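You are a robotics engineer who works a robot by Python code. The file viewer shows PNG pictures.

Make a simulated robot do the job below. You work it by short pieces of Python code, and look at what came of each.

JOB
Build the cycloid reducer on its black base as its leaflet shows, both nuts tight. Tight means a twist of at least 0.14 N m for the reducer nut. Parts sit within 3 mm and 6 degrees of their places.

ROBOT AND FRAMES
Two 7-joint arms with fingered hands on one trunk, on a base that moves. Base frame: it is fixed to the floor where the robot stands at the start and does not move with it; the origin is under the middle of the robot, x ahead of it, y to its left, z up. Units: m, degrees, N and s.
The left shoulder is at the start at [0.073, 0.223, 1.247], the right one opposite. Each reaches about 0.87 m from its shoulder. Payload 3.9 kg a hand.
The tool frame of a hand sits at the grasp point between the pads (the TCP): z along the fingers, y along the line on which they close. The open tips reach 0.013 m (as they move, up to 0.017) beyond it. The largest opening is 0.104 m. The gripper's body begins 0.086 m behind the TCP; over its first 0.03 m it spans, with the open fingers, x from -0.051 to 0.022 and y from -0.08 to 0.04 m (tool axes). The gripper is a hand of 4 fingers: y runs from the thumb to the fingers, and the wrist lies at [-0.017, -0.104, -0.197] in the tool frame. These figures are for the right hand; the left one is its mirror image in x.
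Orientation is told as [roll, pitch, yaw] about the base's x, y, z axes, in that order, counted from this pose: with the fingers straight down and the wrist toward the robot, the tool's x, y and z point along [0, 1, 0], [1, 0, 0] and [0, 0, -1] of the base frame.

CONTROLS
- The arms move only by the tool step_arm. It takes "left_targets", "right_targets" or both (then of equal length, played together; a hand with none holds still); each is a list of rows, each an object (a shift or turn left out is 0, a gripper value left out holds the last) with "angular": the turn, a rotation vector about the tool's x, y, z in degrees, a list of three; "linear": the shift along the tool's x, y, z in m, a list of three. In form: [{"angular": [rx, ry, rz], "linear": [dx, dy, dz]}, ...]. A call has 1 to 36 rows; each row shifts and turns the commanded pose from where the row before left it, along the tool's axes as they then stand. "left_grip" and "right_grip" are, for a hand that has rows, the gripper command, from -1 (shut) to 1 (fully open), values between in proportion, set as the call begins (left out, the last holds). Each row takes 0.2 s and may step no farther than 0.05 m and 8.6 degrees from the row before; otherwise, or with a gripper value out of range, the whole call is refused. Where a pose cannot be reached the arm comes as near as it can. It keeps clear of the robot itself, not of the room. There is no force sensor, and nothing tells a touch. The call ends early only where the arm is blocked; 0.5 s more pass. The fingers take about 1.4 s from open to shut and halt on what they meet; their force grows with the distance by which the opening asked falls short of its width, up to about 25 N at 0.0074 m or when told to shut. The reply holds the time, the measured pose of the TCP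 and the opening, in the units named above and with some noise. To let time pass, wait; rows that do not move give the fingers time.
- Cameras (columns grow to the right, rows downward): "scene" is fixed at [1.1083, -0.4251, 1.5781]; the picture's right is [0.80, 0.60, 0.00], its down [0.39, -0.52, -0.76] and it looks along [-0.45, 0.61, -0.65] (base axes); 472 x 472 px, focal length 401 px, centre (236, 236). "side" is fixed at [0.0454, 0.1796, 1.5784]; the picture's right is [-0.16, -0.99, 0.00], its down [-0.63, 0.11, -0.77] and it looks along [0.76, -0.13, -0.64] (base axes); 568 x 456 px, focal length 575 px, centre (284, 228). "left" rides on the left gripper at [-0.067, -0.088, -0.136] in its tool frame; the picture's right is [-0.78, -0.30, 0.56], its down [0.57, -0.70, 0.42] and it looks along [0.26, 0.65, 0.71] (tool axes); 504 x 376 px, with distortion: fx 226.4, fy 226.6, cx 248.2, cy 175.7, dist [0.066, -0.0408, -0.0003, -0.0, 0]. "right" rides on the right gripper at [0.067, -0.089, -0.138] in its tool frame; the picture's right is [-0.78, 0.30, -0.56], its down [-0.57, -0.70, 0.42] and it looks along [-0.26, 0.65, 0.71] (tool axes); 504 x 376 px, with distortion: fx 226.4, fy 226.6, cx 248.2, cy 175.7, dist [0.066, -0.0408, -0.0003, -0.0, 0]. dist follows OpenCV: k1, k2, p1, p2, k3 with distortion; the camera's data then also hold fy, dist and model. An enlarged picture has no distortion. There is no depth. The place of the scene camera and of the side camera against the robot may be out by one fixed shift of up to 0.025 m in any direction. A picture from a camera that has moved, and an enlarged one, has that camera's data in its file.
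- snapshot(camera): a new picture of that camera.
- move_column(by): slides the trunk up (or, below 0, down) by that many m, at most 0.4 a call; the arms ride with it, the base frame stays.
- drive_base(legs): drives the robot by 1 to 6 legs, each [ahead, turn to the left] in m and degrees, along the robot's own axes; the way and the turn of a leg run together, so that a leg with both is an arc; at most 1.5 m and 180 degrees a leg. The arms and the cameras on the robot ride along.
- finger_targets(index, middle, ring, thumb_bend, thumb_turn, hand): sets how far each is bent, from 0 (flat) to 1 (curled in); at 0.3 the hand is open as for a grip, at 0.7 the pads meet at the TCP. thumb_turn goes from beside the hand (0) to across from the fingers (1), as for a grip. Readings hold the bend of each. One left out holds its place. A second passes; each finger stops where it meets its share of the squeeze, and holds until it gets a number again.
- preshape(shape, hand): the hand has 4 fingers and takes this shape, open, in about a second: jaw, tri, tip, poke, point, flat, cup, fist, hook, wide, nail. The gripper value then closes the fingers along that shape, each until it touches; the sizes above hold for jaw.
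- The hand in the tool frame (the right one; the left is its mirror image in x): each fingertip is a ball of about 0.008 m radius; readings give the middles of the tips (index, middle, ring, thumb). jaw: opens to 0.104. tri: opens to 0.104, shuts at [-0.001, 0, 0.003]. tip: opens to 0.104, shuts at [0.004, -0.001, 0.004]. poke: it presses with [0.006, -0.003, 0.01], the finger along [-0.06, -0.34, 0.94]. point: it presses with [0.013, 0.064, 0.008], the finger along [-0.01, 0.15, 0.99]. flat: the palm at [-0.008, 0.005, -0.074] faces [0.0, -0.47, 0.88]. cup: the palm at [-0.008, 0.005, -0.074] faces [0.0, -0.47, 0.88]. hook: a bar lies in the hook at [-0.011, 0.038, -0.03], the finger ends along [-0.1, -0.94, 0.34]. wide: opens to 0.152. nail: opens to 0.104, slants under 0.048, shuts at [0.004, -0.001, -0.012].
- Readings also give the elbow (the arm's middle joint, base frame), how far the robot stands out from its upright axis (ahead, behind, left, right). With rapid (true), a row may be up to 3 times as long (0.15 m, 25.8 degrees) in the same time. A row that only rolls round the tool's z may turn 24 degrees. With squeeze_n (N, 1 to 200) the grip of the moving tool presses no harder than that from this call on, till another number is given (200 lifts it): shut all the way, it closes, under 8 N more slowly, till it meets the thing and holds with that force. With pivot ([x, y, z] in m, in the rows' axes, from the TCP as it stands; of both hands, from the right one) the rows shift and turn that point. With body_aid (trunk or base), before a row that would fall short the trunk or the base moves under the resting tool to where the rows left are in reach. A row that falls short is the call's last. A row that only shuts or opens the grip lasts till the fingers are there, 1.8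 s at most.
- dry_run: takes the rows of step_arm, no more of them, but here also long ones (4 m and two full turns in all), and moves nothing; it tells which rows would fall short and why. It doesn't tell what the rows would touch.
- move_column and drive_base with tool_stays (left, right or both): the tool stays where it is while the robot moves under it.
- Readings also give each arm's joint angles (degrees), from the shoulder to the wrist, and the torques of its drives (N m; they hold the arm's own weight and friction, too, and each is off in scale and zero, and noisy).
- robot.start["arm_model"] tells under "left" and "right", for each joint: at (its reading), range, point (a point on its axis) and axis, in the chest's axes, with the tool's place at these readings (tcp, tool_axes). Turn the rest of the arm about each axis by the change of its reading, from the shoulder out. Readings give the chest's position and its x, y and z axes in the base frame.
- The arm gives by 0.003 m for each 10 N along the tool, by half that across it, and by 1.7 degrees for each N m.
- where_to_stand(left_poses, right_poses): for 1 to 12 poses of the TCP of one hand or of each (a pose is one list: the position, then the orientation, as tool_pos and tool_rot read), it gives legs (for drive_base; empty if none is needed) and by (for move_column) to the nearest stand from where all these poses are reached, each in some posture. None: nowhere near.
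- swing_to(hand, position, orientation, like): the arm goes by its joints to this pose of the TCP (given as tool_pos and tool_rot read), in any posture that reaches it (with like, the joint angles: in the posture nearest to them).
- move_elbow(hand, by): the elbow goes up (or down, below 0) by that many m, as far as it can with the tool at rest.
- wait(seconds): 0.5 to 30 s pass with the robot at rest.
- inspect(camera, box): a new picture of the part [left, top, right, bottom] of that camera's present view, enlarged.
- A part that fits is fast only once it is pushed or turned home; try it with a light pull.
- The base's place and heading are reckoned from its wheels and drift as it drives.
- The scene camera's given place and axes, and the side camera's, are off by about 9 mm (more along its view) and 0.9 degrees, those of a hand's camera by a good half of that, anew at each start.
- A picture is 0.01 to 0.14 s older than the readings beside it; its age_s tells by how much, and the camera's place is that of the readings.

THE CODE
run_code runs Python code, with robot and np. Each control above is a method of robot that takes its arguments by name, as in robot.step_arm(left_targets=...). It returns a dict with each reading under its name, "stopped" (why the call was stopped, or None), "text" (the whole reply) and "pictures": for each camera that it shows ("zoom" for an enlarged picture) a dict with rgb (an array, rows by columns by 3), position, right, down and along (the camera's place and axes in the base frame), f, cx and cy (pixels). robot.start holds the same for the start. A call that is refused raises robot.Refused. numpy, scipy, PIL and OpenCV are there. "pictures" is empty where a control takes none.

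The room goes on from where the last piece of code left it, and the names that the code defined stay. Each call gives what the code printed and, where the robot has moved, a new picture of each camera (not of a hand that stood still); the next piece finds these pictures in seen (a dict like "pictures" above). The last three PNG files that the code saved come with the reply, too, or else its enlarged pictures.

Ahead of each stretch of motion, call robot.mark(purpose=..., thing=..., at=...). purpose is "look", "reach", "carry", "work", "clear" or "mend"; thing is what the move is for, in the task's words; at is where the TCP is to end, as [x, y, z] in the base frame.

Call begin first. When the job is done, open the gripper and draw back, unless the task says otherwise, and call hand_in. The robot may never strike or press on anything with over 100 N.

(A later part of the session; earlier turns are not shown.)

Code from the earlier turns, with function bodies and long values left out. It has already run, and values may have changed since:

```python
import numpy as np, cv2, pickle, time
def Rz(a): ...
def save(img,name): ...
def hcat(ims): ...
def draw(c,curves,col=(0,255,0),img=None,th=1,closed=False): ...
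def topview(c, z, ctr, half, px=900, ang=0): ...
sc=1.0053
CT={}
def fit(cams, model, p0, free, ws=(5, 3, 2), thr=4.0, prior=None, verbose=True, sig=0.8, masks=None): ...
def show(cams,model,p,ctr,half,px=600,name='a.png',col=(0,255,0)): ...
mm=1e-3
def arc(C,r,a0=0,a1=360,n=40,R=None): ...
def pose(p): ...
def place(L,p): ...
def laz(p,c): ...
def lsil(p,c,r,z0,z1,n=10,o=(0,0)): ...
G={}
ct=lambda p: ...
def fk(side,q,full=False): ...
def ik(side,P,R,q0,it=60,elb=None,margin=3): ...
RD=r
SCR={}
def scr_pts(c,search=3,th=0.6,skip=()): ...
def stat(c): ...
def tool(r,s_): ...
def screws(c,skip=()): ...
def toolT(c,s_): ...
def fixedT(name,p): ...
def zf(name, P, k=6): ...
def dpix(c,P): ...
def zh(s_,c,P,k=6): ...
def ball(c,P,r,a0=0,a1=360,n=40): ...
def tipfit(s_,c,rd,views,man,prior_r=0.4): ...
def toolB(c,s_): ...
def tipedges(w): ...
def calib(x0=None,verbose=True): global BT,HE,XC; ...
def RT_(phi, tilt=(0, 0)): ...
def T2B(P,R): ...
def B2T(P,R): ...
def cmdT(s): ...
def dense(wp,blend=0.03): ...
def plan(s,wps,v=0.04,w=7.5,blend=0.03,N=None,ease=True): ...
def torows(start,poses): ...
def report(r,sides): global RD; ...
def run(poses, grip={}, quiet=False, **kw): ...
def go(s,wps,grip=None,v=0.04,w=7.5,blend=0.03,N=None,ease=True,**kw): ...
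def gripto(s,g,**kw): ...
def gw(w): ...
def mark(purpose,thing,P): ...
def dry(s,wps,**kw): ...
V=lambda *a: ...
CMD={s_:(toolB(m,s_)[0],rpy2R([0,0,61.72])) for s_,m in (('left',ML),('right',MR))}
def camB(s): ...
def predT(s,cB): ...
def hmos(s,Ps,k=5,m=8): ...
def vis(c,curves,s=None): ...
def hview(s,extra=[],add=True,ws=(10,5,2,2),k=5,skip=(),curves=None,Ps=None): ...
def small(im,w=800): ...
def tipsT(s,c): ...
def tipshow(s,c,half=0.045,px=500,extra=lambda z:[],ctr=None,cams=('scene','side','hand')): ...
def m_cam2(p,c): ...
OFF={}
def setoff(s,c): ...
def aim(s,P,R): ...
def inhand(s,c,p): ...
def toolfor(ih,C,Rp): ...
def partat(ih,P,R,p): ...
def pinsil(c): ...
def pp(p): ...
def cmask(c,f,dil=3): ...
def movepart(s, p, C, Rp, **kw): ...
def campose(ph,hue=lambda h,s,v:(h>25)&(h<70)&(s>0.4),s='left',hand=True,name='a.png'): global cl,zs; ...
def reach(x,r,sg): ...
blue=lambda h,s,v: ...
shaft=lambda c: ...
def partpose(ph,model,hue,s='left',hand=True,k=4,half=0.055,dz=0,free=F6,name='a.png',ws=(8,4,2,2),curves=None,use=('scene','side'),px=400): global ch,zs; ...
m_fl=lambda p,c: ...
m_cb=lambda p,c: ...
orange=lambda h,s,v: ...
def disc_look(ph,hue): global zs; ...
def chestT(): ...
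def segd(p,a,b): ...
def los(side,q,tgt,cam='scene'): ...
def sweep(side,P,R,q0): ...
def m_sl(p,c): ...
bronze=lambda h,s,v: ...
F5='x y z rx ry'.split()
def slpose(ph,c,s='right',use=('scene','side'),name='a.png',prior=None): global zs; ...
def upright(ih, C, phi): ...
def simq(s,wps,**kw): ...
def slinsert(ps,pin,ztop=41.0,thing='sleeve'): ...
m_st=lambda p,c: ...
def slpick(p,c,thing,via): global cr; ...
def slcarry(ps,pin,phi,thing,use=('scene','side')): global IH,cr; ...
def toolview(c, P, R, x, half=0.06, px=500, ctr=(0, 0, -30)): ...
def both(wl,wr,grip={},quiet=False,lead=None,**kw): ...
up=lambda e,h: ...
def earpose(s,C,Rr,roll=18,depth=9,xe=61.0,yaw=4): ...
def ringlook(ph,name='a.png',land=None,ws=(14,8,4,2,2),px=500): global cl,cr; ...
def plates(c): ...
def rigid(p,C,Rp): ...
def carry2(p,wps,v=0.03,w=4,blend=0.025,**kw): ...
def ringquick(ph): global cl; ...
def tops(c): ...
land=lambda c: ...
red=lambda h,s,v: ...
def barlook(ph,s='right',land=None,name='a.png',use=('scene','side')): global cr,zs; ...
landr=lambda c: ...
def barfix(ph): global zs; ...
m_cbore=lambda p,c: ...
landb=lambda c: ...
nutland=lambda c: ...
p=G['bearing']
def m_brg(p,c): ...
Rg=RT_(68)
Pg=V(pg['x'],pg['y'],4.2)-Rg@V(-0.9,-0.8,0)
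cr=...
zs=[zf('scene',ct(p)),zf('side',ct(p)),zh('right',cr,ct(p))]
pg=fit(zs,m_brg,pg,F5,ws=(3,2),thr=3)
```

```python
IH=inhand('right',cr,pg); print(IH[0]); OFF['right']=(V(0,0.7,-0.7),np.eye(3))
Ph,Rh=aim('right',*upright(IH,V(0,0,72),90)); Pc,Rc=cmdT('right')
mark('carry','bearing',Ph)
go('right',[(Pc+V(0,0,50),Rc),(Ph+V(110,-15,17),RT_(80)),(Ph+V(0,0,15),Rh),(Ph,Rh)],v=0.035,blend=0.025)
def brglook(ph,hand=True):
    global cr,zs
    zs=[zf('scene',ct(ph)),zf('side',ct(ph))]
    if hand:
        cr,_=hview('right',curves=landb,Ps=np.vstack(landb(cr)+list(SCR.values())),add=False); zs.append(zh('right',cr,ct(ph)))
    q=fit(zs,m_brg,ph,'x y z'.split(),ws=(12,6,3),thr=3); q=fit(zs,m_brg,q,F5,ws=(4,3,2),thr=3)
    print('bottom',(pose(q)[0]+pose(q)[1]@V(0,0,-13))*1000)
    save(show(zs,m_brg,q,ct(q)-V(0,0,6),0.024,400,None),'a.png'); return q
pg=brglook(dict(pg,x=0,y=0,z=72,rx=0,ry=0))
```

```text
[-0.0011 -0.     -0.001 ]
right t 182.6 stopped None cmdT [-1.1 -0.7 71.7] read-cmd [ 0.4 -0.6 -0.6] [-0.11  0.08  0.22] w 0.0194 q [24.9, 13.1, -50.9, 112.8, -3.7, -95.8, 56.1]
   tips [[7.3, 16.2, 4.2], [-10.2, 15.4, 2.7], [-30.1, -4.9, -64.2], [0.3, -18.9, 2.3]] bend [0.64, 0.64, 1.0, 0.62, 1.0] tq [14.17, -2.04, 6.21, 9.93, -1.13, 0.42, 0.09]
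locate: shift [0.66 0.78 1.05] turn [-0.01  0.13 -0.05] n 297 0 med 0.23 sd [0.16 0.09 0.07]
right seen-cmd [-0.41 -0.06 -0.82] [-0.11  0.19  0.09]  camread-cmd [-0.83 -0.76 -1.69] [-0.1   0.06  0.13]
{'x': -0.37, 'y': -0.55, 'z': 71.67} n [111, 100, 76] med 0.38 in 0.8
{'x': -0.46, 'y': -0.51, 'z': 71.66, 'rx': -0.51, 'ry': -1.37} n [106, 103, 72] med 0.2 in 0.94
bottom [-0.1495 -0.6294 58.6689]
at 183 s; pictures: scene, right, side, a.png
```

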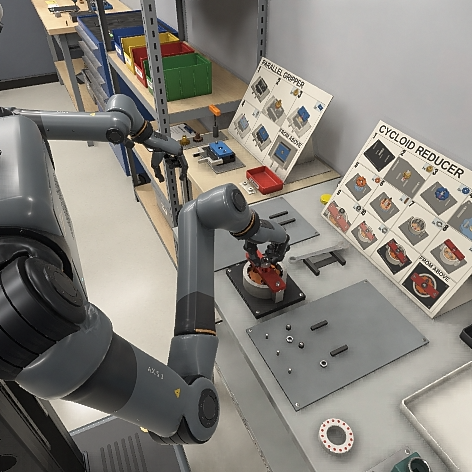

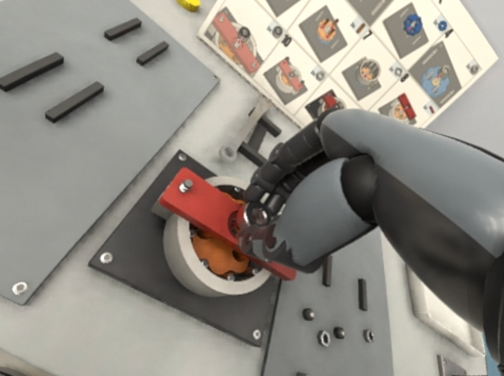

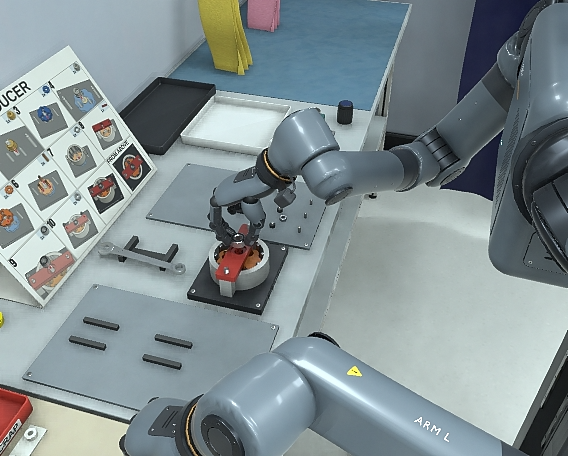

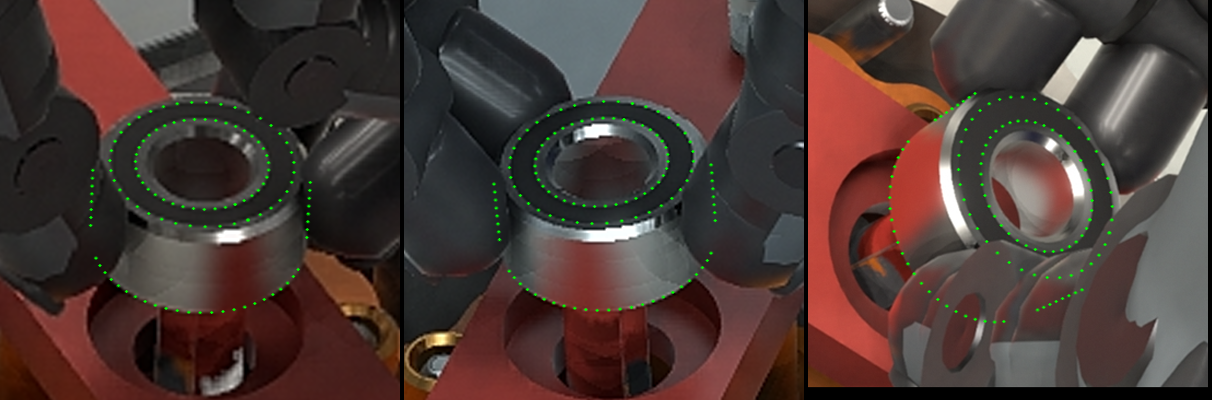

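```python
w1=movepart('right',pg,V(0,0.0,69),Rz(pg['a'])); w2=(w1[0]-V(0,0,11),w1[1])
mark('carry','bearing',w2[0])
go('right',[w1,w2],v=0.0025,w=1.5,blend=0.0005)
pg=brglook(dict(pg,x=0,y=0,z=58,rx=0,ry=0))
```

```text
right t 184.5 stopped None cmdT [-0.6 -0.2 58. ] read-cmd [ 0.6 -0.7 -0.5] [-0.02 -0.09  0.14] w 0.0193 q [23.1, 14.0, -51.3, 112.3, -4.5, -92.3, 56.9]
   tips [[7.3, 16.2, 4.2], [-10.2, 15.4, 2.7], [-30.1, -4.9, -64.2], [0.3, -18.9, 2.3]] bend [0.64, 0.64, 1.0, 0.62, 1.0] tq [13.85, -2.24, 5.7, 8.87, -1.1, 0.39, 0.11]
locate: shift [0.27 1.18 0.82] turn [0.01 0.07 0.03] n 281 0 med 0.28 sd [0.16 0.08 0.07]
right seen-cmd [-0.09  0.14 -1.16] [-0.02  0.03  0.11]  camread-cmd [-0.15 -1.09 -1.91] [-0.03 -0.03  0.08]
{'x': 0.4, 'y': 0.19, 'z': 57.63} n [97, 100, 73] med 0.2 in 0.87
{'x': 0.39, 'y': 0.18, 'z': 57.63, 'rx': 0.15, 'ry': 0.0} n [93, 99, 72] med 0.17 in 0.93
bottom [ 0.3941  0.2121 44.6349]
at 185 s; pictures: scene, right, side, a.png
```

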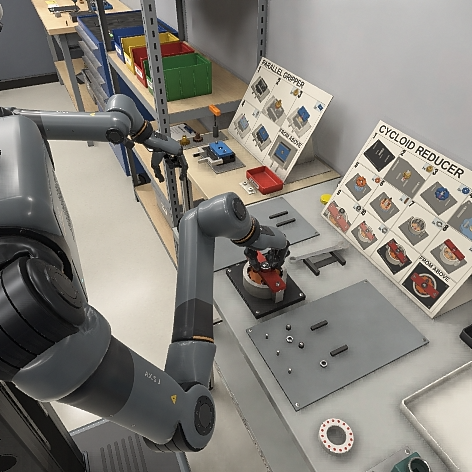

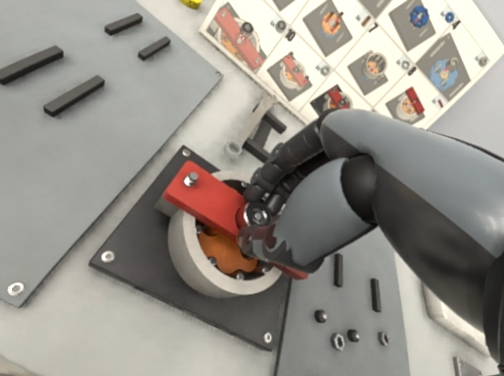

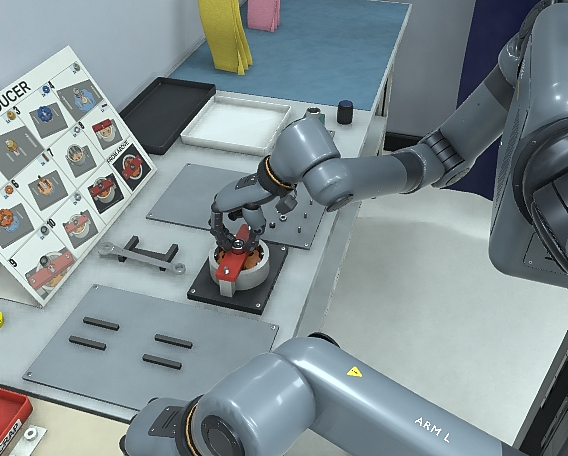

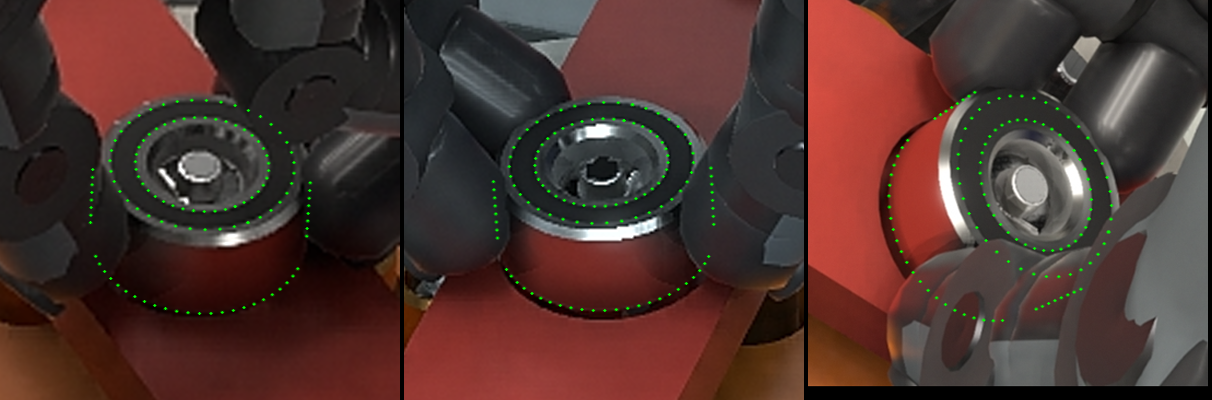

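```python
w=movepart('right',pg,V(-0.1,-0.2,56.3),Rz(pg['a']))
mark('carry','bearing',w[0])
go('right',[w],v=0.002,quiet=True)
gripto('right',gw(34))
pg=brglook(dict(pg,x=0,y=0,z=54.5,rx=0,ry=0))
```

```text
right t 186.4 stopped None cmdT [-1.1 -0.5 56.7] read-cmd [ 0.3  1.3 -0.9] [ 0.03 -0.09  0.14] w 0.0354 q [23.1, 13.9, -51.5, 111.9, -4.6, -92.1, 57.0]
   tips [[9.5, 25.6, 3.9], [-10.7, 28.0, 4.0], [-30.3, -6.5, -54.5], [0.1, -25.5, 3.1]] bend [0.57, 0.54, 0.95, 0.56, 1.0] tq [14.61, -2.31, 5.8, 9.95, -1.07, 0.38, 0.08]
locate: shift [ 0.75  0.55 -0.02] turn [ 0.01 -0.02  0.01] n 248 0 med 0.32 sd [0.14 0.09 0.1 ]
right seen-cmd [-0.66  1.28 -2.21] [ 0.13 -0.    0.08]  camread-cmd [-1.45  0.68 -2.24] [0.12 0.02 0.07]
{'x': -0.06, 'y': 0.09, 'z': 52.87} n [103, 97, 95] med 0.36 in 0.87
{'x': -0.06, 'y': 0.09, 'z': 52.86, 'rx': 0.2, 'ry': -0.14} n [99, 96, 93] med 0.32 in 0.91
bottom [-0.0247  0.133  39.861 ]
at 186 s; pictures: scene, right, side, a.png
```

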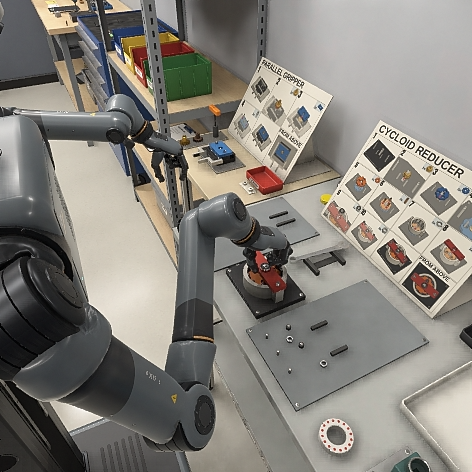

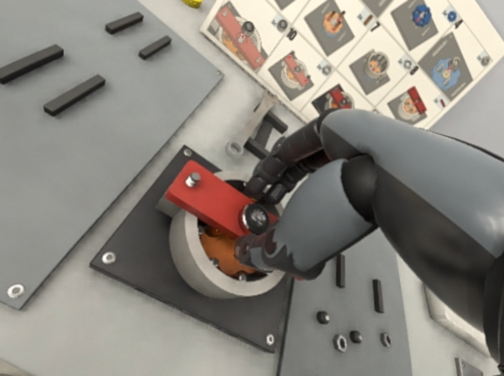

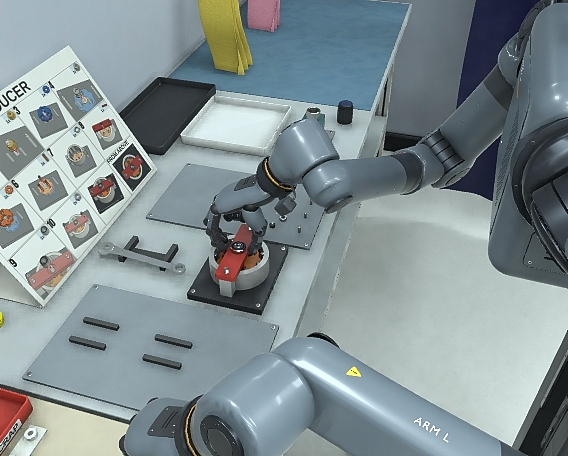

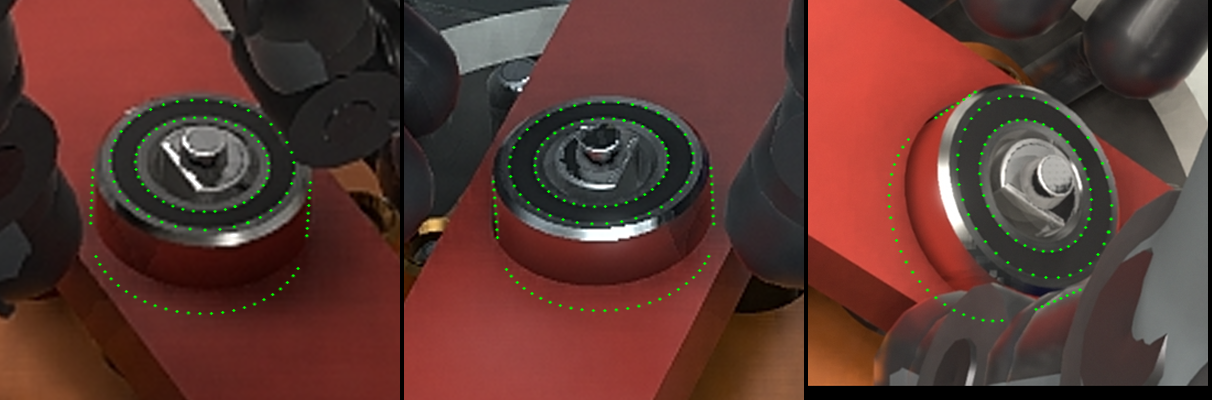

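View /workdir/runs/start0/side.png

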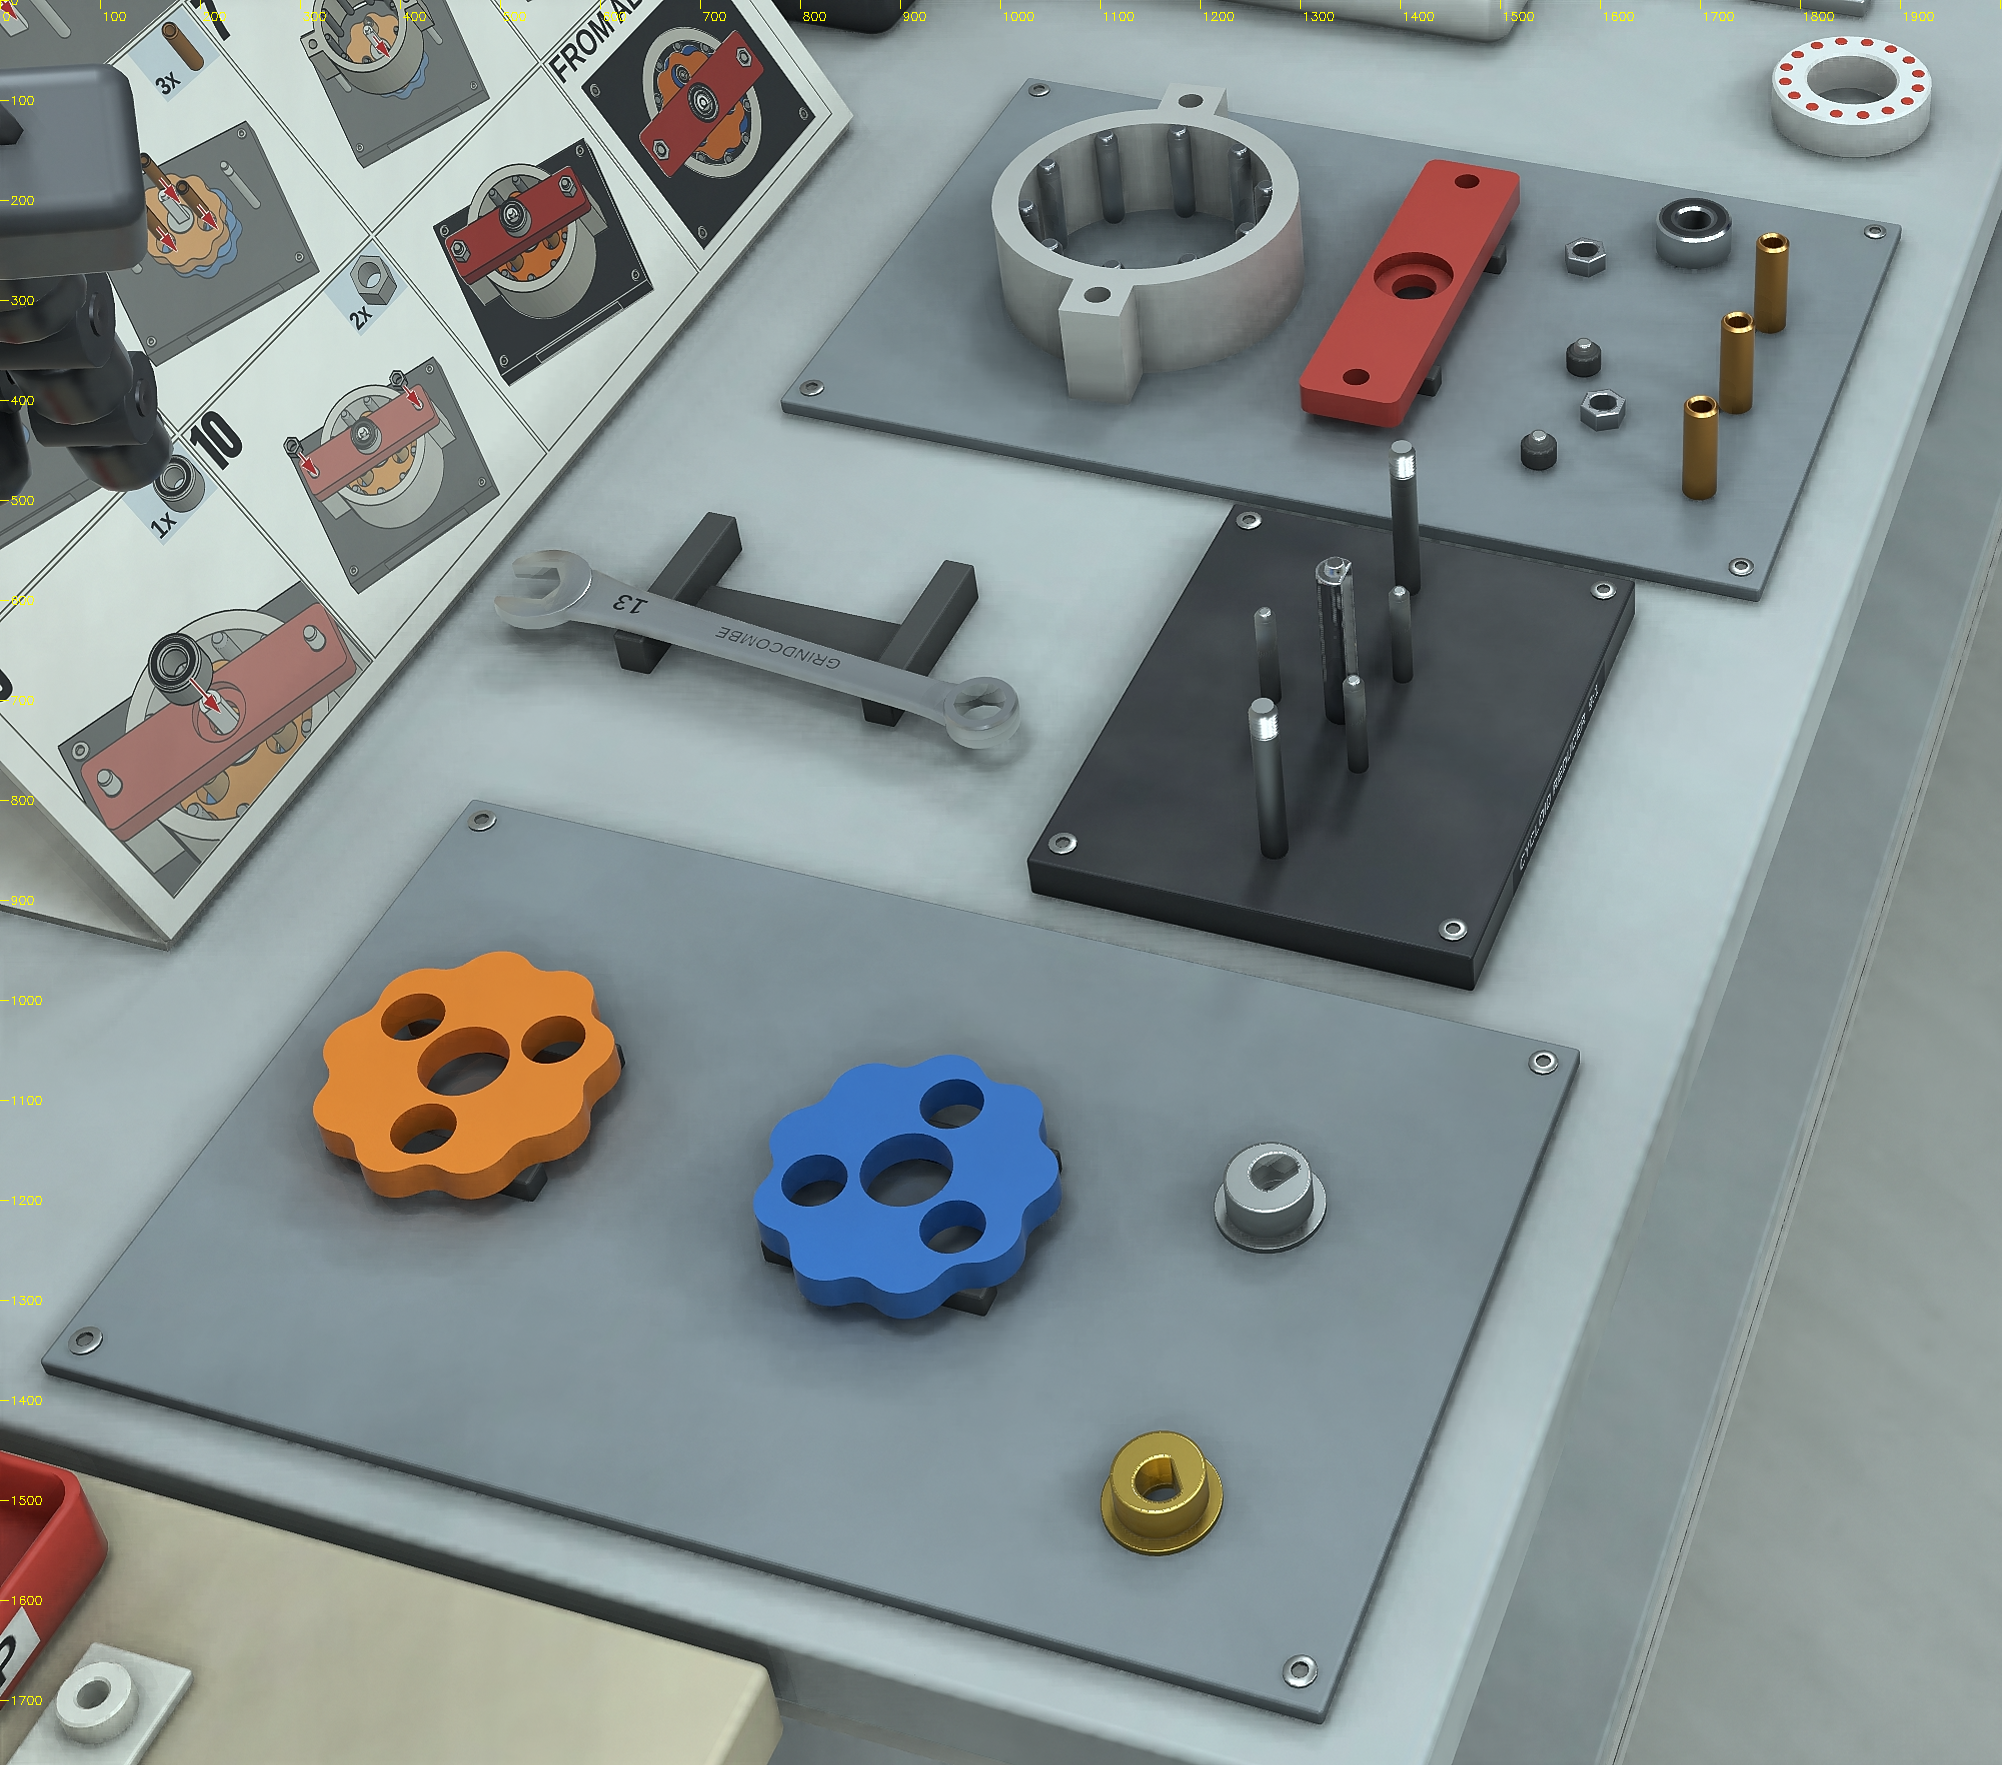

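View /workdir/runs/start0/scene.png

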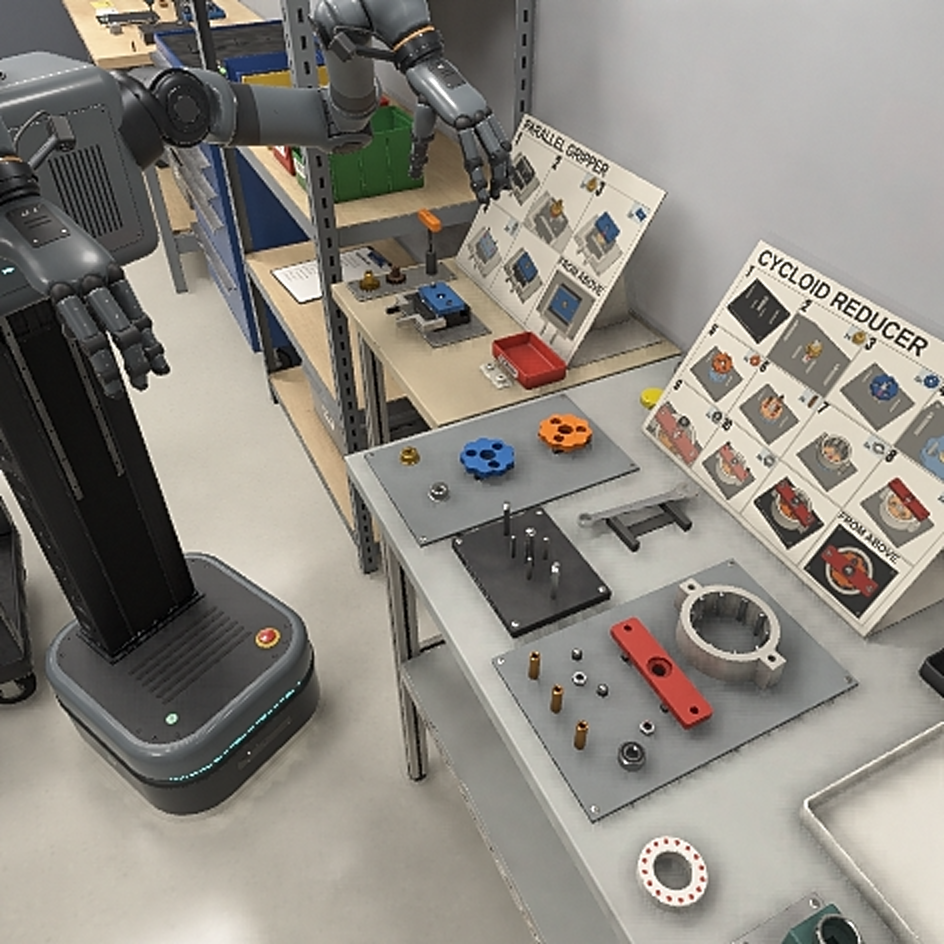

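```python
Pn=np.array([V(125,-85,-9),V(275,-85,-9),V(275,70,-9),V(125,70,-9),V(200,0,20)])
cs=zf('scene',Pn); cd=zf('side',Pn)
save(hcat([topview(cs,-9*mm,V(200,-10,0),0.085,700),topview(cd,-9*mm,V(200,-10,0),0.085,700)]),'a.png')
sc=robot.snapshot(camera='scene')['pictures']['scene']['rgb']; sd=robot.snapshot(camera='side')['pictures']['side']['rgb']
save(hcat([cv2.resize(sc,None,fx=1.7,fy=1.7),cv2.resize(sd,None,fx=1.7,fy=1.7)]),'b.png')
print(CT['scene'].pos,CT['side'].pos, chestT())
import dis
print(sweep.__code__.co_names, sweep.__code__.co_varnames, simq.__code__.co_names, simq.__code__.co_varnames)
for nm,P in (('S2',V(57,0,45)),('S1',V(-57,0,45)),('n1',V(162,-30,-5)),('n2',V(241,-1,-5))):
    print(nm)
    try:
        o=simq('right',[(P+V(0,0,50),RT_(90)),(P,RT_(90))]); print(o)
    except Exception as e: print(e)
```

```text
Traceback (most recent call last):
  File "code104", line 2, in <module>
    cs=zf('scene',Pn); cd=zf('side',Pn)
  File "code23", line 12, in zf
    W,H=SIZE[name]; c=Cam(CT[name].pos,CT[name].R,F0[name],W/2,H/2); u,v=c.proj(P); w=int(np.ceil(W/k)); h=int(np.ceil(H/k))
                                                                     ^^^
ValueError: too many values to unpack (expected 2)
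at 186 s; pictures: none, as the robot has not moved
```

```python
cs=zf('scene',V(200,-10,-5),5); cd=zf('side',V(200,-10,-5),5)
save(hcat([topview(cs,-9*mm,V(200,-10,0),0.085,700),topview(cd,-9*mm,V(200,-10,0),0.085,700)]),'a.png')
sc=robot.snapshot(camera='scene')['pictures']['scene']['rgb']; sd=robot.snapshot(camera='side')['pictures']['side']['rgb']
save(hcat([cv2.resize(sc,None,fx=1.7,fy=1.7),cv2.resize(sd,None,fx=1.7,fy=1.7)]),'b.png')
print(CT['scene'].pos,CT['side'].pos, chestT())
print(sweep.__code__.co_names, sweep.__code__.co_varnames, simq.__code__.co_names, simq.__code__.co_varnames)
for nm,P in (('S2',V(57,0,45)),('n2',V(241,-1,-5))):
    print(nm)
    try:
        o=simq('right',[(P+V(0,0,50),RT_(90)),(P,RT_(90))]); print(o)
    except Exception as e: print(e)
```

```text
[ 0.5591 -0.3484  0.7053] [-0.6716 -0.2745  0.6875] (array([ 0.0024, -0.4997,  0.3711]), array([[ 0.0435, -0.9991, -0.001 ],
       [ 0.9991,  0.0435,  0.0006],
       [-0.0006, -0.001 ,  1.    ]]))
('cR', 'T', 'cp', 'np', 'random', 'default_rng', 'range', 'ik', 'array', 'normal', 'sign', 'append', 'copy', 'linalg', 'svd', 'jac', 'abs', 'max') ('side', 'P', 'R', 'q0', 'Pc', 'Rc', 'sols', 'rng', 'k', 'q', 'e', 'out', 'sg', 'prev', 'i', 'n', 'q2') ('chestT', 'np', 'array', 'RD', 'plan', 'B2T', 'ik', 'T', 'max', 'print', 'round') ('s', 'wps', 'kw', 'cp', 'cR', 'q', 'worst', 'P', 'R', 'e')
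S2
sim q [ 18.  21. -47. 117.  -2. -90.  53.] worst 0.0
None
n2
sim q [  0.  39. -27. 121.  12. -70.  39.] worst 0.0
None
at 186 s; pictures: a.png, b.png
```

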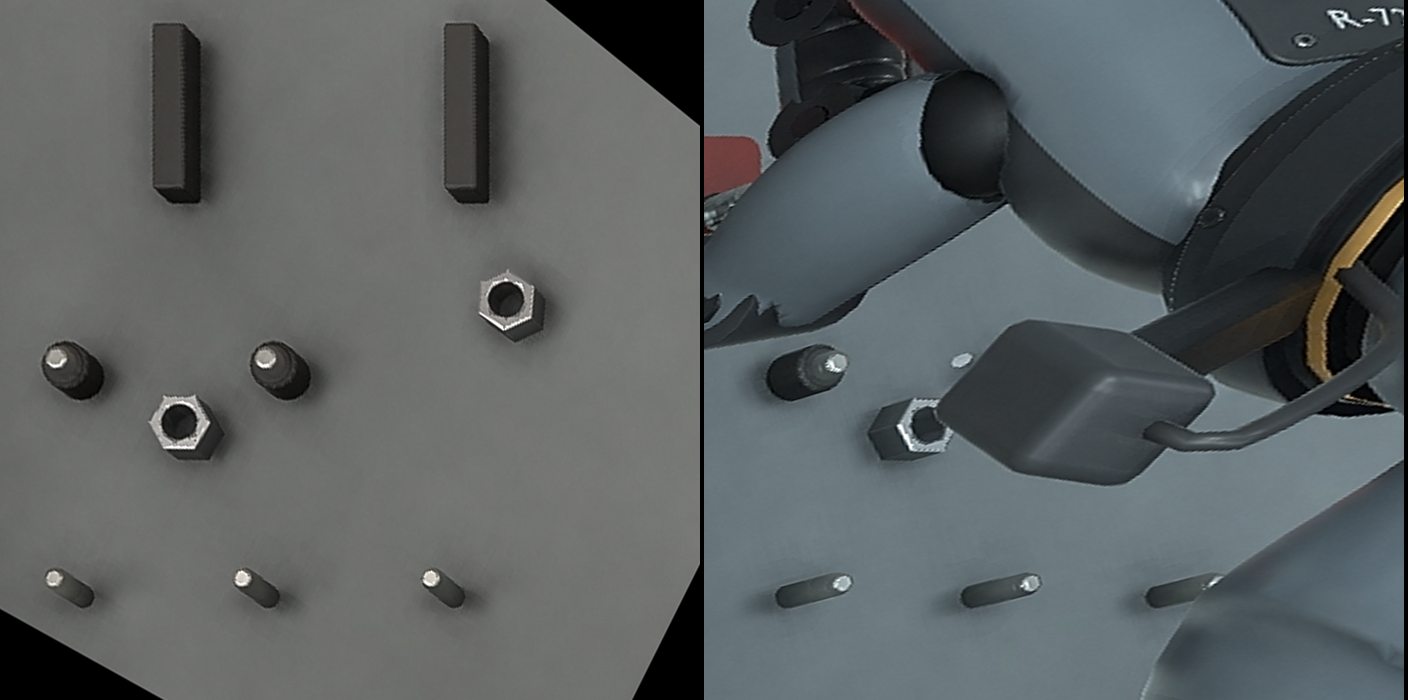

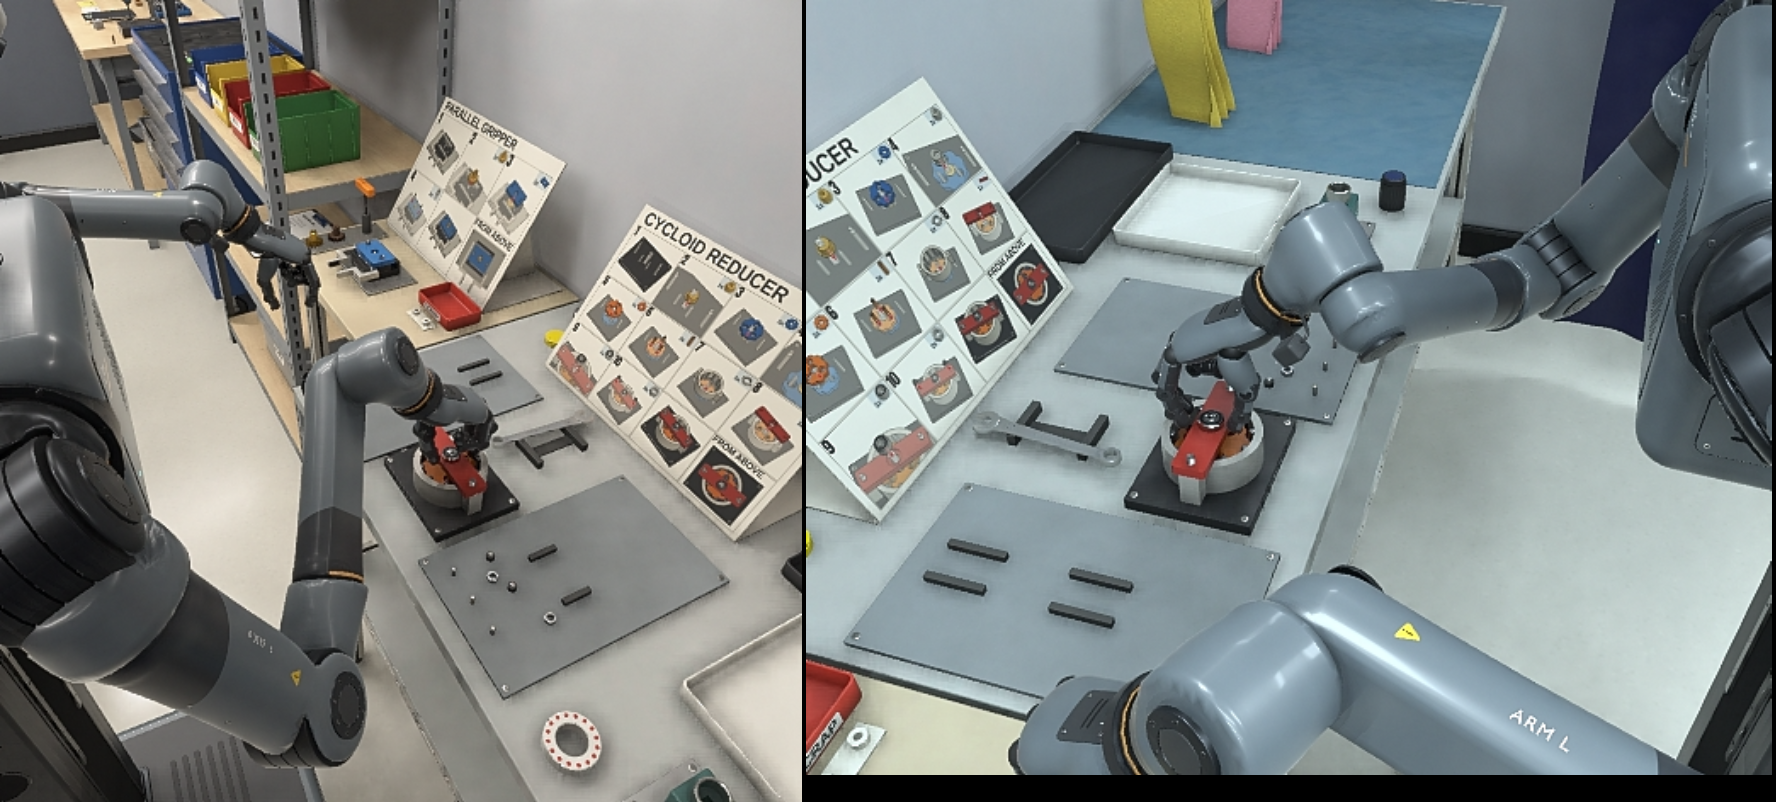

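```python
def yawsim(s,P,phis,q0=None):
    cp,cR=chestT(); q=np.array(RD[s+'_joint angles'] if q0 is None else q0,float)
    for ph in phis:
        R=RT_(ph); q,e=ik(s,cR.T@(P-cp),cR.T@R,q)
        p,r,pts,axs=fk(s,q,True); W=pts@cR.T+cp
        print(ph,np.round(q).astype(int).tolist(),'e',round(e*1000,1),'elbow',np.round(W[3]*1000).astype(int),'wrist',np.round(W[5]*1000).astype(int))
for P in (V(57,0,45),V(-57,0,45)):
    print(P); yawsim('right',P,list(range(90,361,30))); yawsim('right',P,list(range(90,-1,-15)))
```

```text
[0.057 0.    0.045]
90 [18, 21, -47, 117, -1, -90, 53] e 0.0 elbow [ 310 -326  115] wrist [  74 -104  242]
120 [20, 31, -43, 121, 22, -76, 27] e 0.0 elbow [ 359 -320  138] wrist [124 -82 242]
150 [27, 39, -41, 118, 51, -68, -4] e 0.0 elbow [ 389 -292  174] wrist [156 -38 242]
180 [37, 40, -42, 108, 78, -73, -38] e 0.0 elbow [ 386 -253  205] wrist [161  17 242]
210 [46, 35, -45, 94, 92, -87, -67] e 0.1 elbow [ 356 -212  227] wrist [139  67 242]
240 [55, 28, -50, 82, 97, -102, -93] e 0.0 elbow [ 313 -178  248] wrist [ 95  99 242]
270 [64, 23, -59, 75, 98, -112, -118] e 0.0 elbow [ 276 -156  273] wrist [ 40 104 242]
300 [76, 23, -78, 75, 102, -111, -143] e 0.0 elbow [ 254 -137  323] wrist [-10  82 242]
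330 [79, 23, -85, 84, 92, -112, -164] e 0.0 elbow [ 251 -134  338] wrist [-42  38 242]
360 [99, 34, -108, 105, 92, -95, -169] e 113.1 elbow [ 279 -139  445] wrist [  6 -10 263]
90 [18, 21, -47, 117, -1, -90, 53] e 0.0 elbow [ 310 -326  115] wrist [  74 -104  242]
75 [19, 15, -48, 113, -10, -98, 64] e 0.1 elbow [ 282 -322  109] wrist [  46 -105  242]
60 [20, 9, -48, 107, -16, -106, 75] e 0.1 elbow [ 252 -317  107] wrist [ 19 -99 242]
45 [20, 2, -45, 100, -23, -112, 83] e 0.0 elbow [ 213 -317  106] wrist [ -5 -86 242]
30 [16, -14, -35, 90, -42, -112, 84] e 0.0 elbow [ 139 -340  112] wrist [-25 -67 242]
15 [16, -20, -30, 84, -48, -112, 94] e 20.3 elbow [ 115 -343  120] wrist [-29 -50 230]
0 [17, -20, -27, 81, -47, -112, 107] e 56.3 elbow [ 116 -339  121] wrist [-20 -36 211]
[-0.057  0.     0.045]
90 [28, 6, -56, 103, -6, -93, 61] e 0.1 elbow [ 231 -285  121] wrist [ -40 -104  242]
120 [29, 16, -53, 109, 13, -79, 36] e 0.0 elbow [ 279 -275  133] wrist [ 10 -82 242]
150 [35, 24, -51, 108, 40, -70, 6] e 0.1 elbow [ 311 -248  162] wrist [ 42 -38 242]
180 [44, 25, -50, 100, 69, -70, -28] e 0.0 elbow [ 312 -212  198] wrist [ 47  17 242]
210 [54, 21, -51, 85, 87, -82, -61] e 0.0 elbow [ 278 -179  229] wrist [ 25  67 242]
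240 [64, 12, -54, 67, 95, -97, -90] e 0.1 elbow [ 223 -157  261] wrist [-19  99 242]
270 [72, 2, -60, 52, 95, -110, -119] e 0.0 elbow [ 164 -153  289] wrist [-74 104 242]
300 [83, -2, -78, 46, 103, -111, -146] e 0.0 elbow [ 126 -153  326] wrist [-124   82  242]
330 [86, -1, -86, 57, 96, -112, -167] e 0.0 elbow [ 128 -150  337] wrist [-156   38  242]
360 [102, 16, -105, 86, 101, -96, -169] e 129.4 elbow [ 185 -133  432] wrist [-93   5 265]
90 [28, 6, -56, 103, -6, -93, 61] e 0.1 elbow [ 231 -285  121] wrist [ -40 -104  242]
75 [28, 1, -56, 97, -13, -100, 72] e 0.1 elbow [ 202 -287  122] wrist [ -68 -105  242]
60 [29, -5, -54, 90, -17, -107, 83] e 0.1 elbow [ 172 -287  127] wrist [-95 -99 242]
45 [28, -14, -49, 81, -26, -112, 91] e 0.0 elbow [ 131 -298  133] wrist [-119  -86  242]
30 [27, -20, -43, 74, -33, -112, 100] e 20.9 elbow [ 106 -308  140] wrist [-126  -70  230]
15 [29, -20, -41, 68, -29, -112, 114] e 55.9 elbow [ 105 -298  146] wrist [-124  -48  211]
0 [82, 2, -87, 69, 78, -112, 169] e 14.0 elbow [ 147 -146  325] wrist [-165   -4  239]
at 186 s; pictures: none, as the robot has not moved
```

```python
P0,R0_=cmdT('right')
mark('clear','bearing',V(45,-9,95))
go('right',[(P0+V(0,0,34),RT_(90)),(V(45,-9,95),RT_(90))],v=0.025,blend=0.02,quiet=True)
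mark('reach','nut',V(158,-30,10))
r=robot.preshape(shape='nail',hand='right'); report(r,['right'])
```

```text
right t 188.7 stopped None cmdT [45. -9. 95.] read-cmd [ 0.8  0.2 -1.2] [0.08 0.05 0.22] w 0.0928 q [21.5, 17.3, -45.2, 121.1, -0.9, -98.2, 51.2]
   tips [[11.8, 58.7, 2.5], [-11.1, -4.0, -41.2], [-30.3, -6.5, -54.5], [0.1, -59.1, 1.0]] bend [0.32, 0.9, 0.95, 0.34, 0.98] tq [13.79, -1.69, 5.83, 9.18, -0.99, 0.4, 0.08]
at 189 s; pictures: scene, right, side
```

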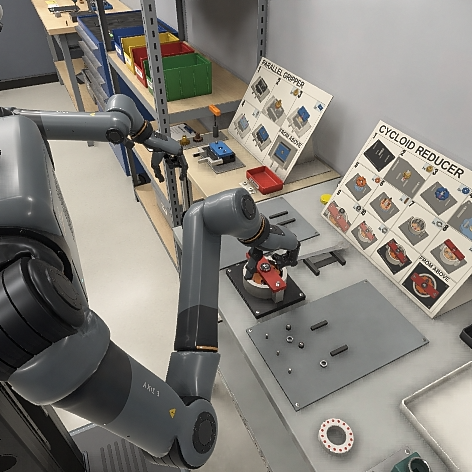

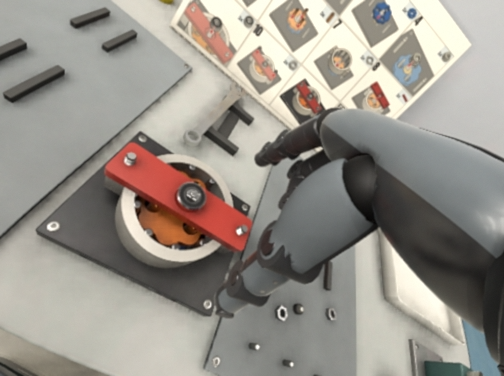

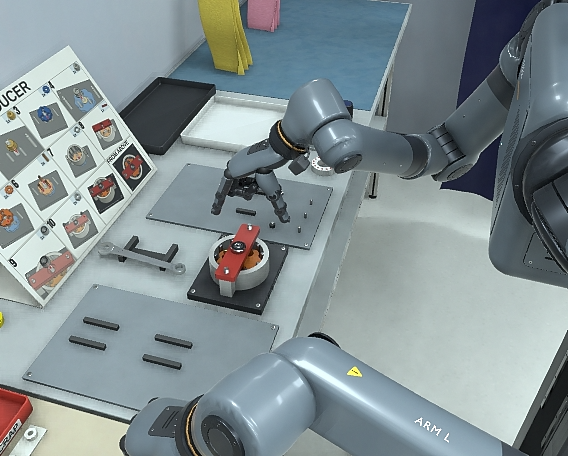

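```python
mark('reach','nut',V(166,-29.5,10))
go('right',[(V(160,-28.5,62),RT_(90)),(V(166,-29.5,30),RT_(90)),(V(166,-29.5,10),RT_(90))],grip=gw(23),v=0.03,blend=0.03)
c0=predT('right',camB('right'))
def landn(c): return landb(c)+nutland(c)
print(len(nutland(c0)))
cr,cur=hview('right',curves=landn,Ps=np.vstack(landn(c0)+list(SCR.values())),add=False)
save(small(draw(cr,cur),1300),'a.png')
o=tipshow('right',cr,0.03,560,ctr=V(162,-30,2)); print(type(o))
if isinstance(o,np.ndarray): save(o,'b.png')
print(tipsT('right',cr))
```

```text
right t 190.9 stopped None cmdT [166.  -29.5  10. ] read-cmd [ 1.2  1.2 -0.8] [ 0.08 -0.05  0.12] w 0.0233 q [1.1, 32.3, -35.4, 125.6, 1.7, -77.7, 44.3]
   tips [[7.8, 17.6, -12.2], [-12.1, -3.7, -46.4], [-30.3, -6.5, -54.5], [1.4, -21.1, -13.3]] bend [0.72, 0.93, 0.95, 0.5, 1.0] tq [10.66, 1.16, 5.58, 9.63, -1.1, 0.5, 0.14]
17
locate: shift [ 0.26 -0.28  0.69] turn [ 0.01 -0.02  0.11] n 245 0 med 0.26 sd [0.09 0.06 0.06]
right seen-cmd [ 1.1   0.52 -1.81] [0.13 0.02 0.16]  camread-cmd [ 0.96  0.64 -2.54] [0.11 0.04 0.06]
<class 'numpy.ndarray'>
[[ 0.1593 -0.0114  0.0204]
 [ 0.1792 -0.0328  0.0546]
 [ 0.1974 -0.0355  0.0627]
 [ 0.1658 -0.0501  0.0214]]
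at 191 s; pictures: scene, right, side, a.png, b.png
```

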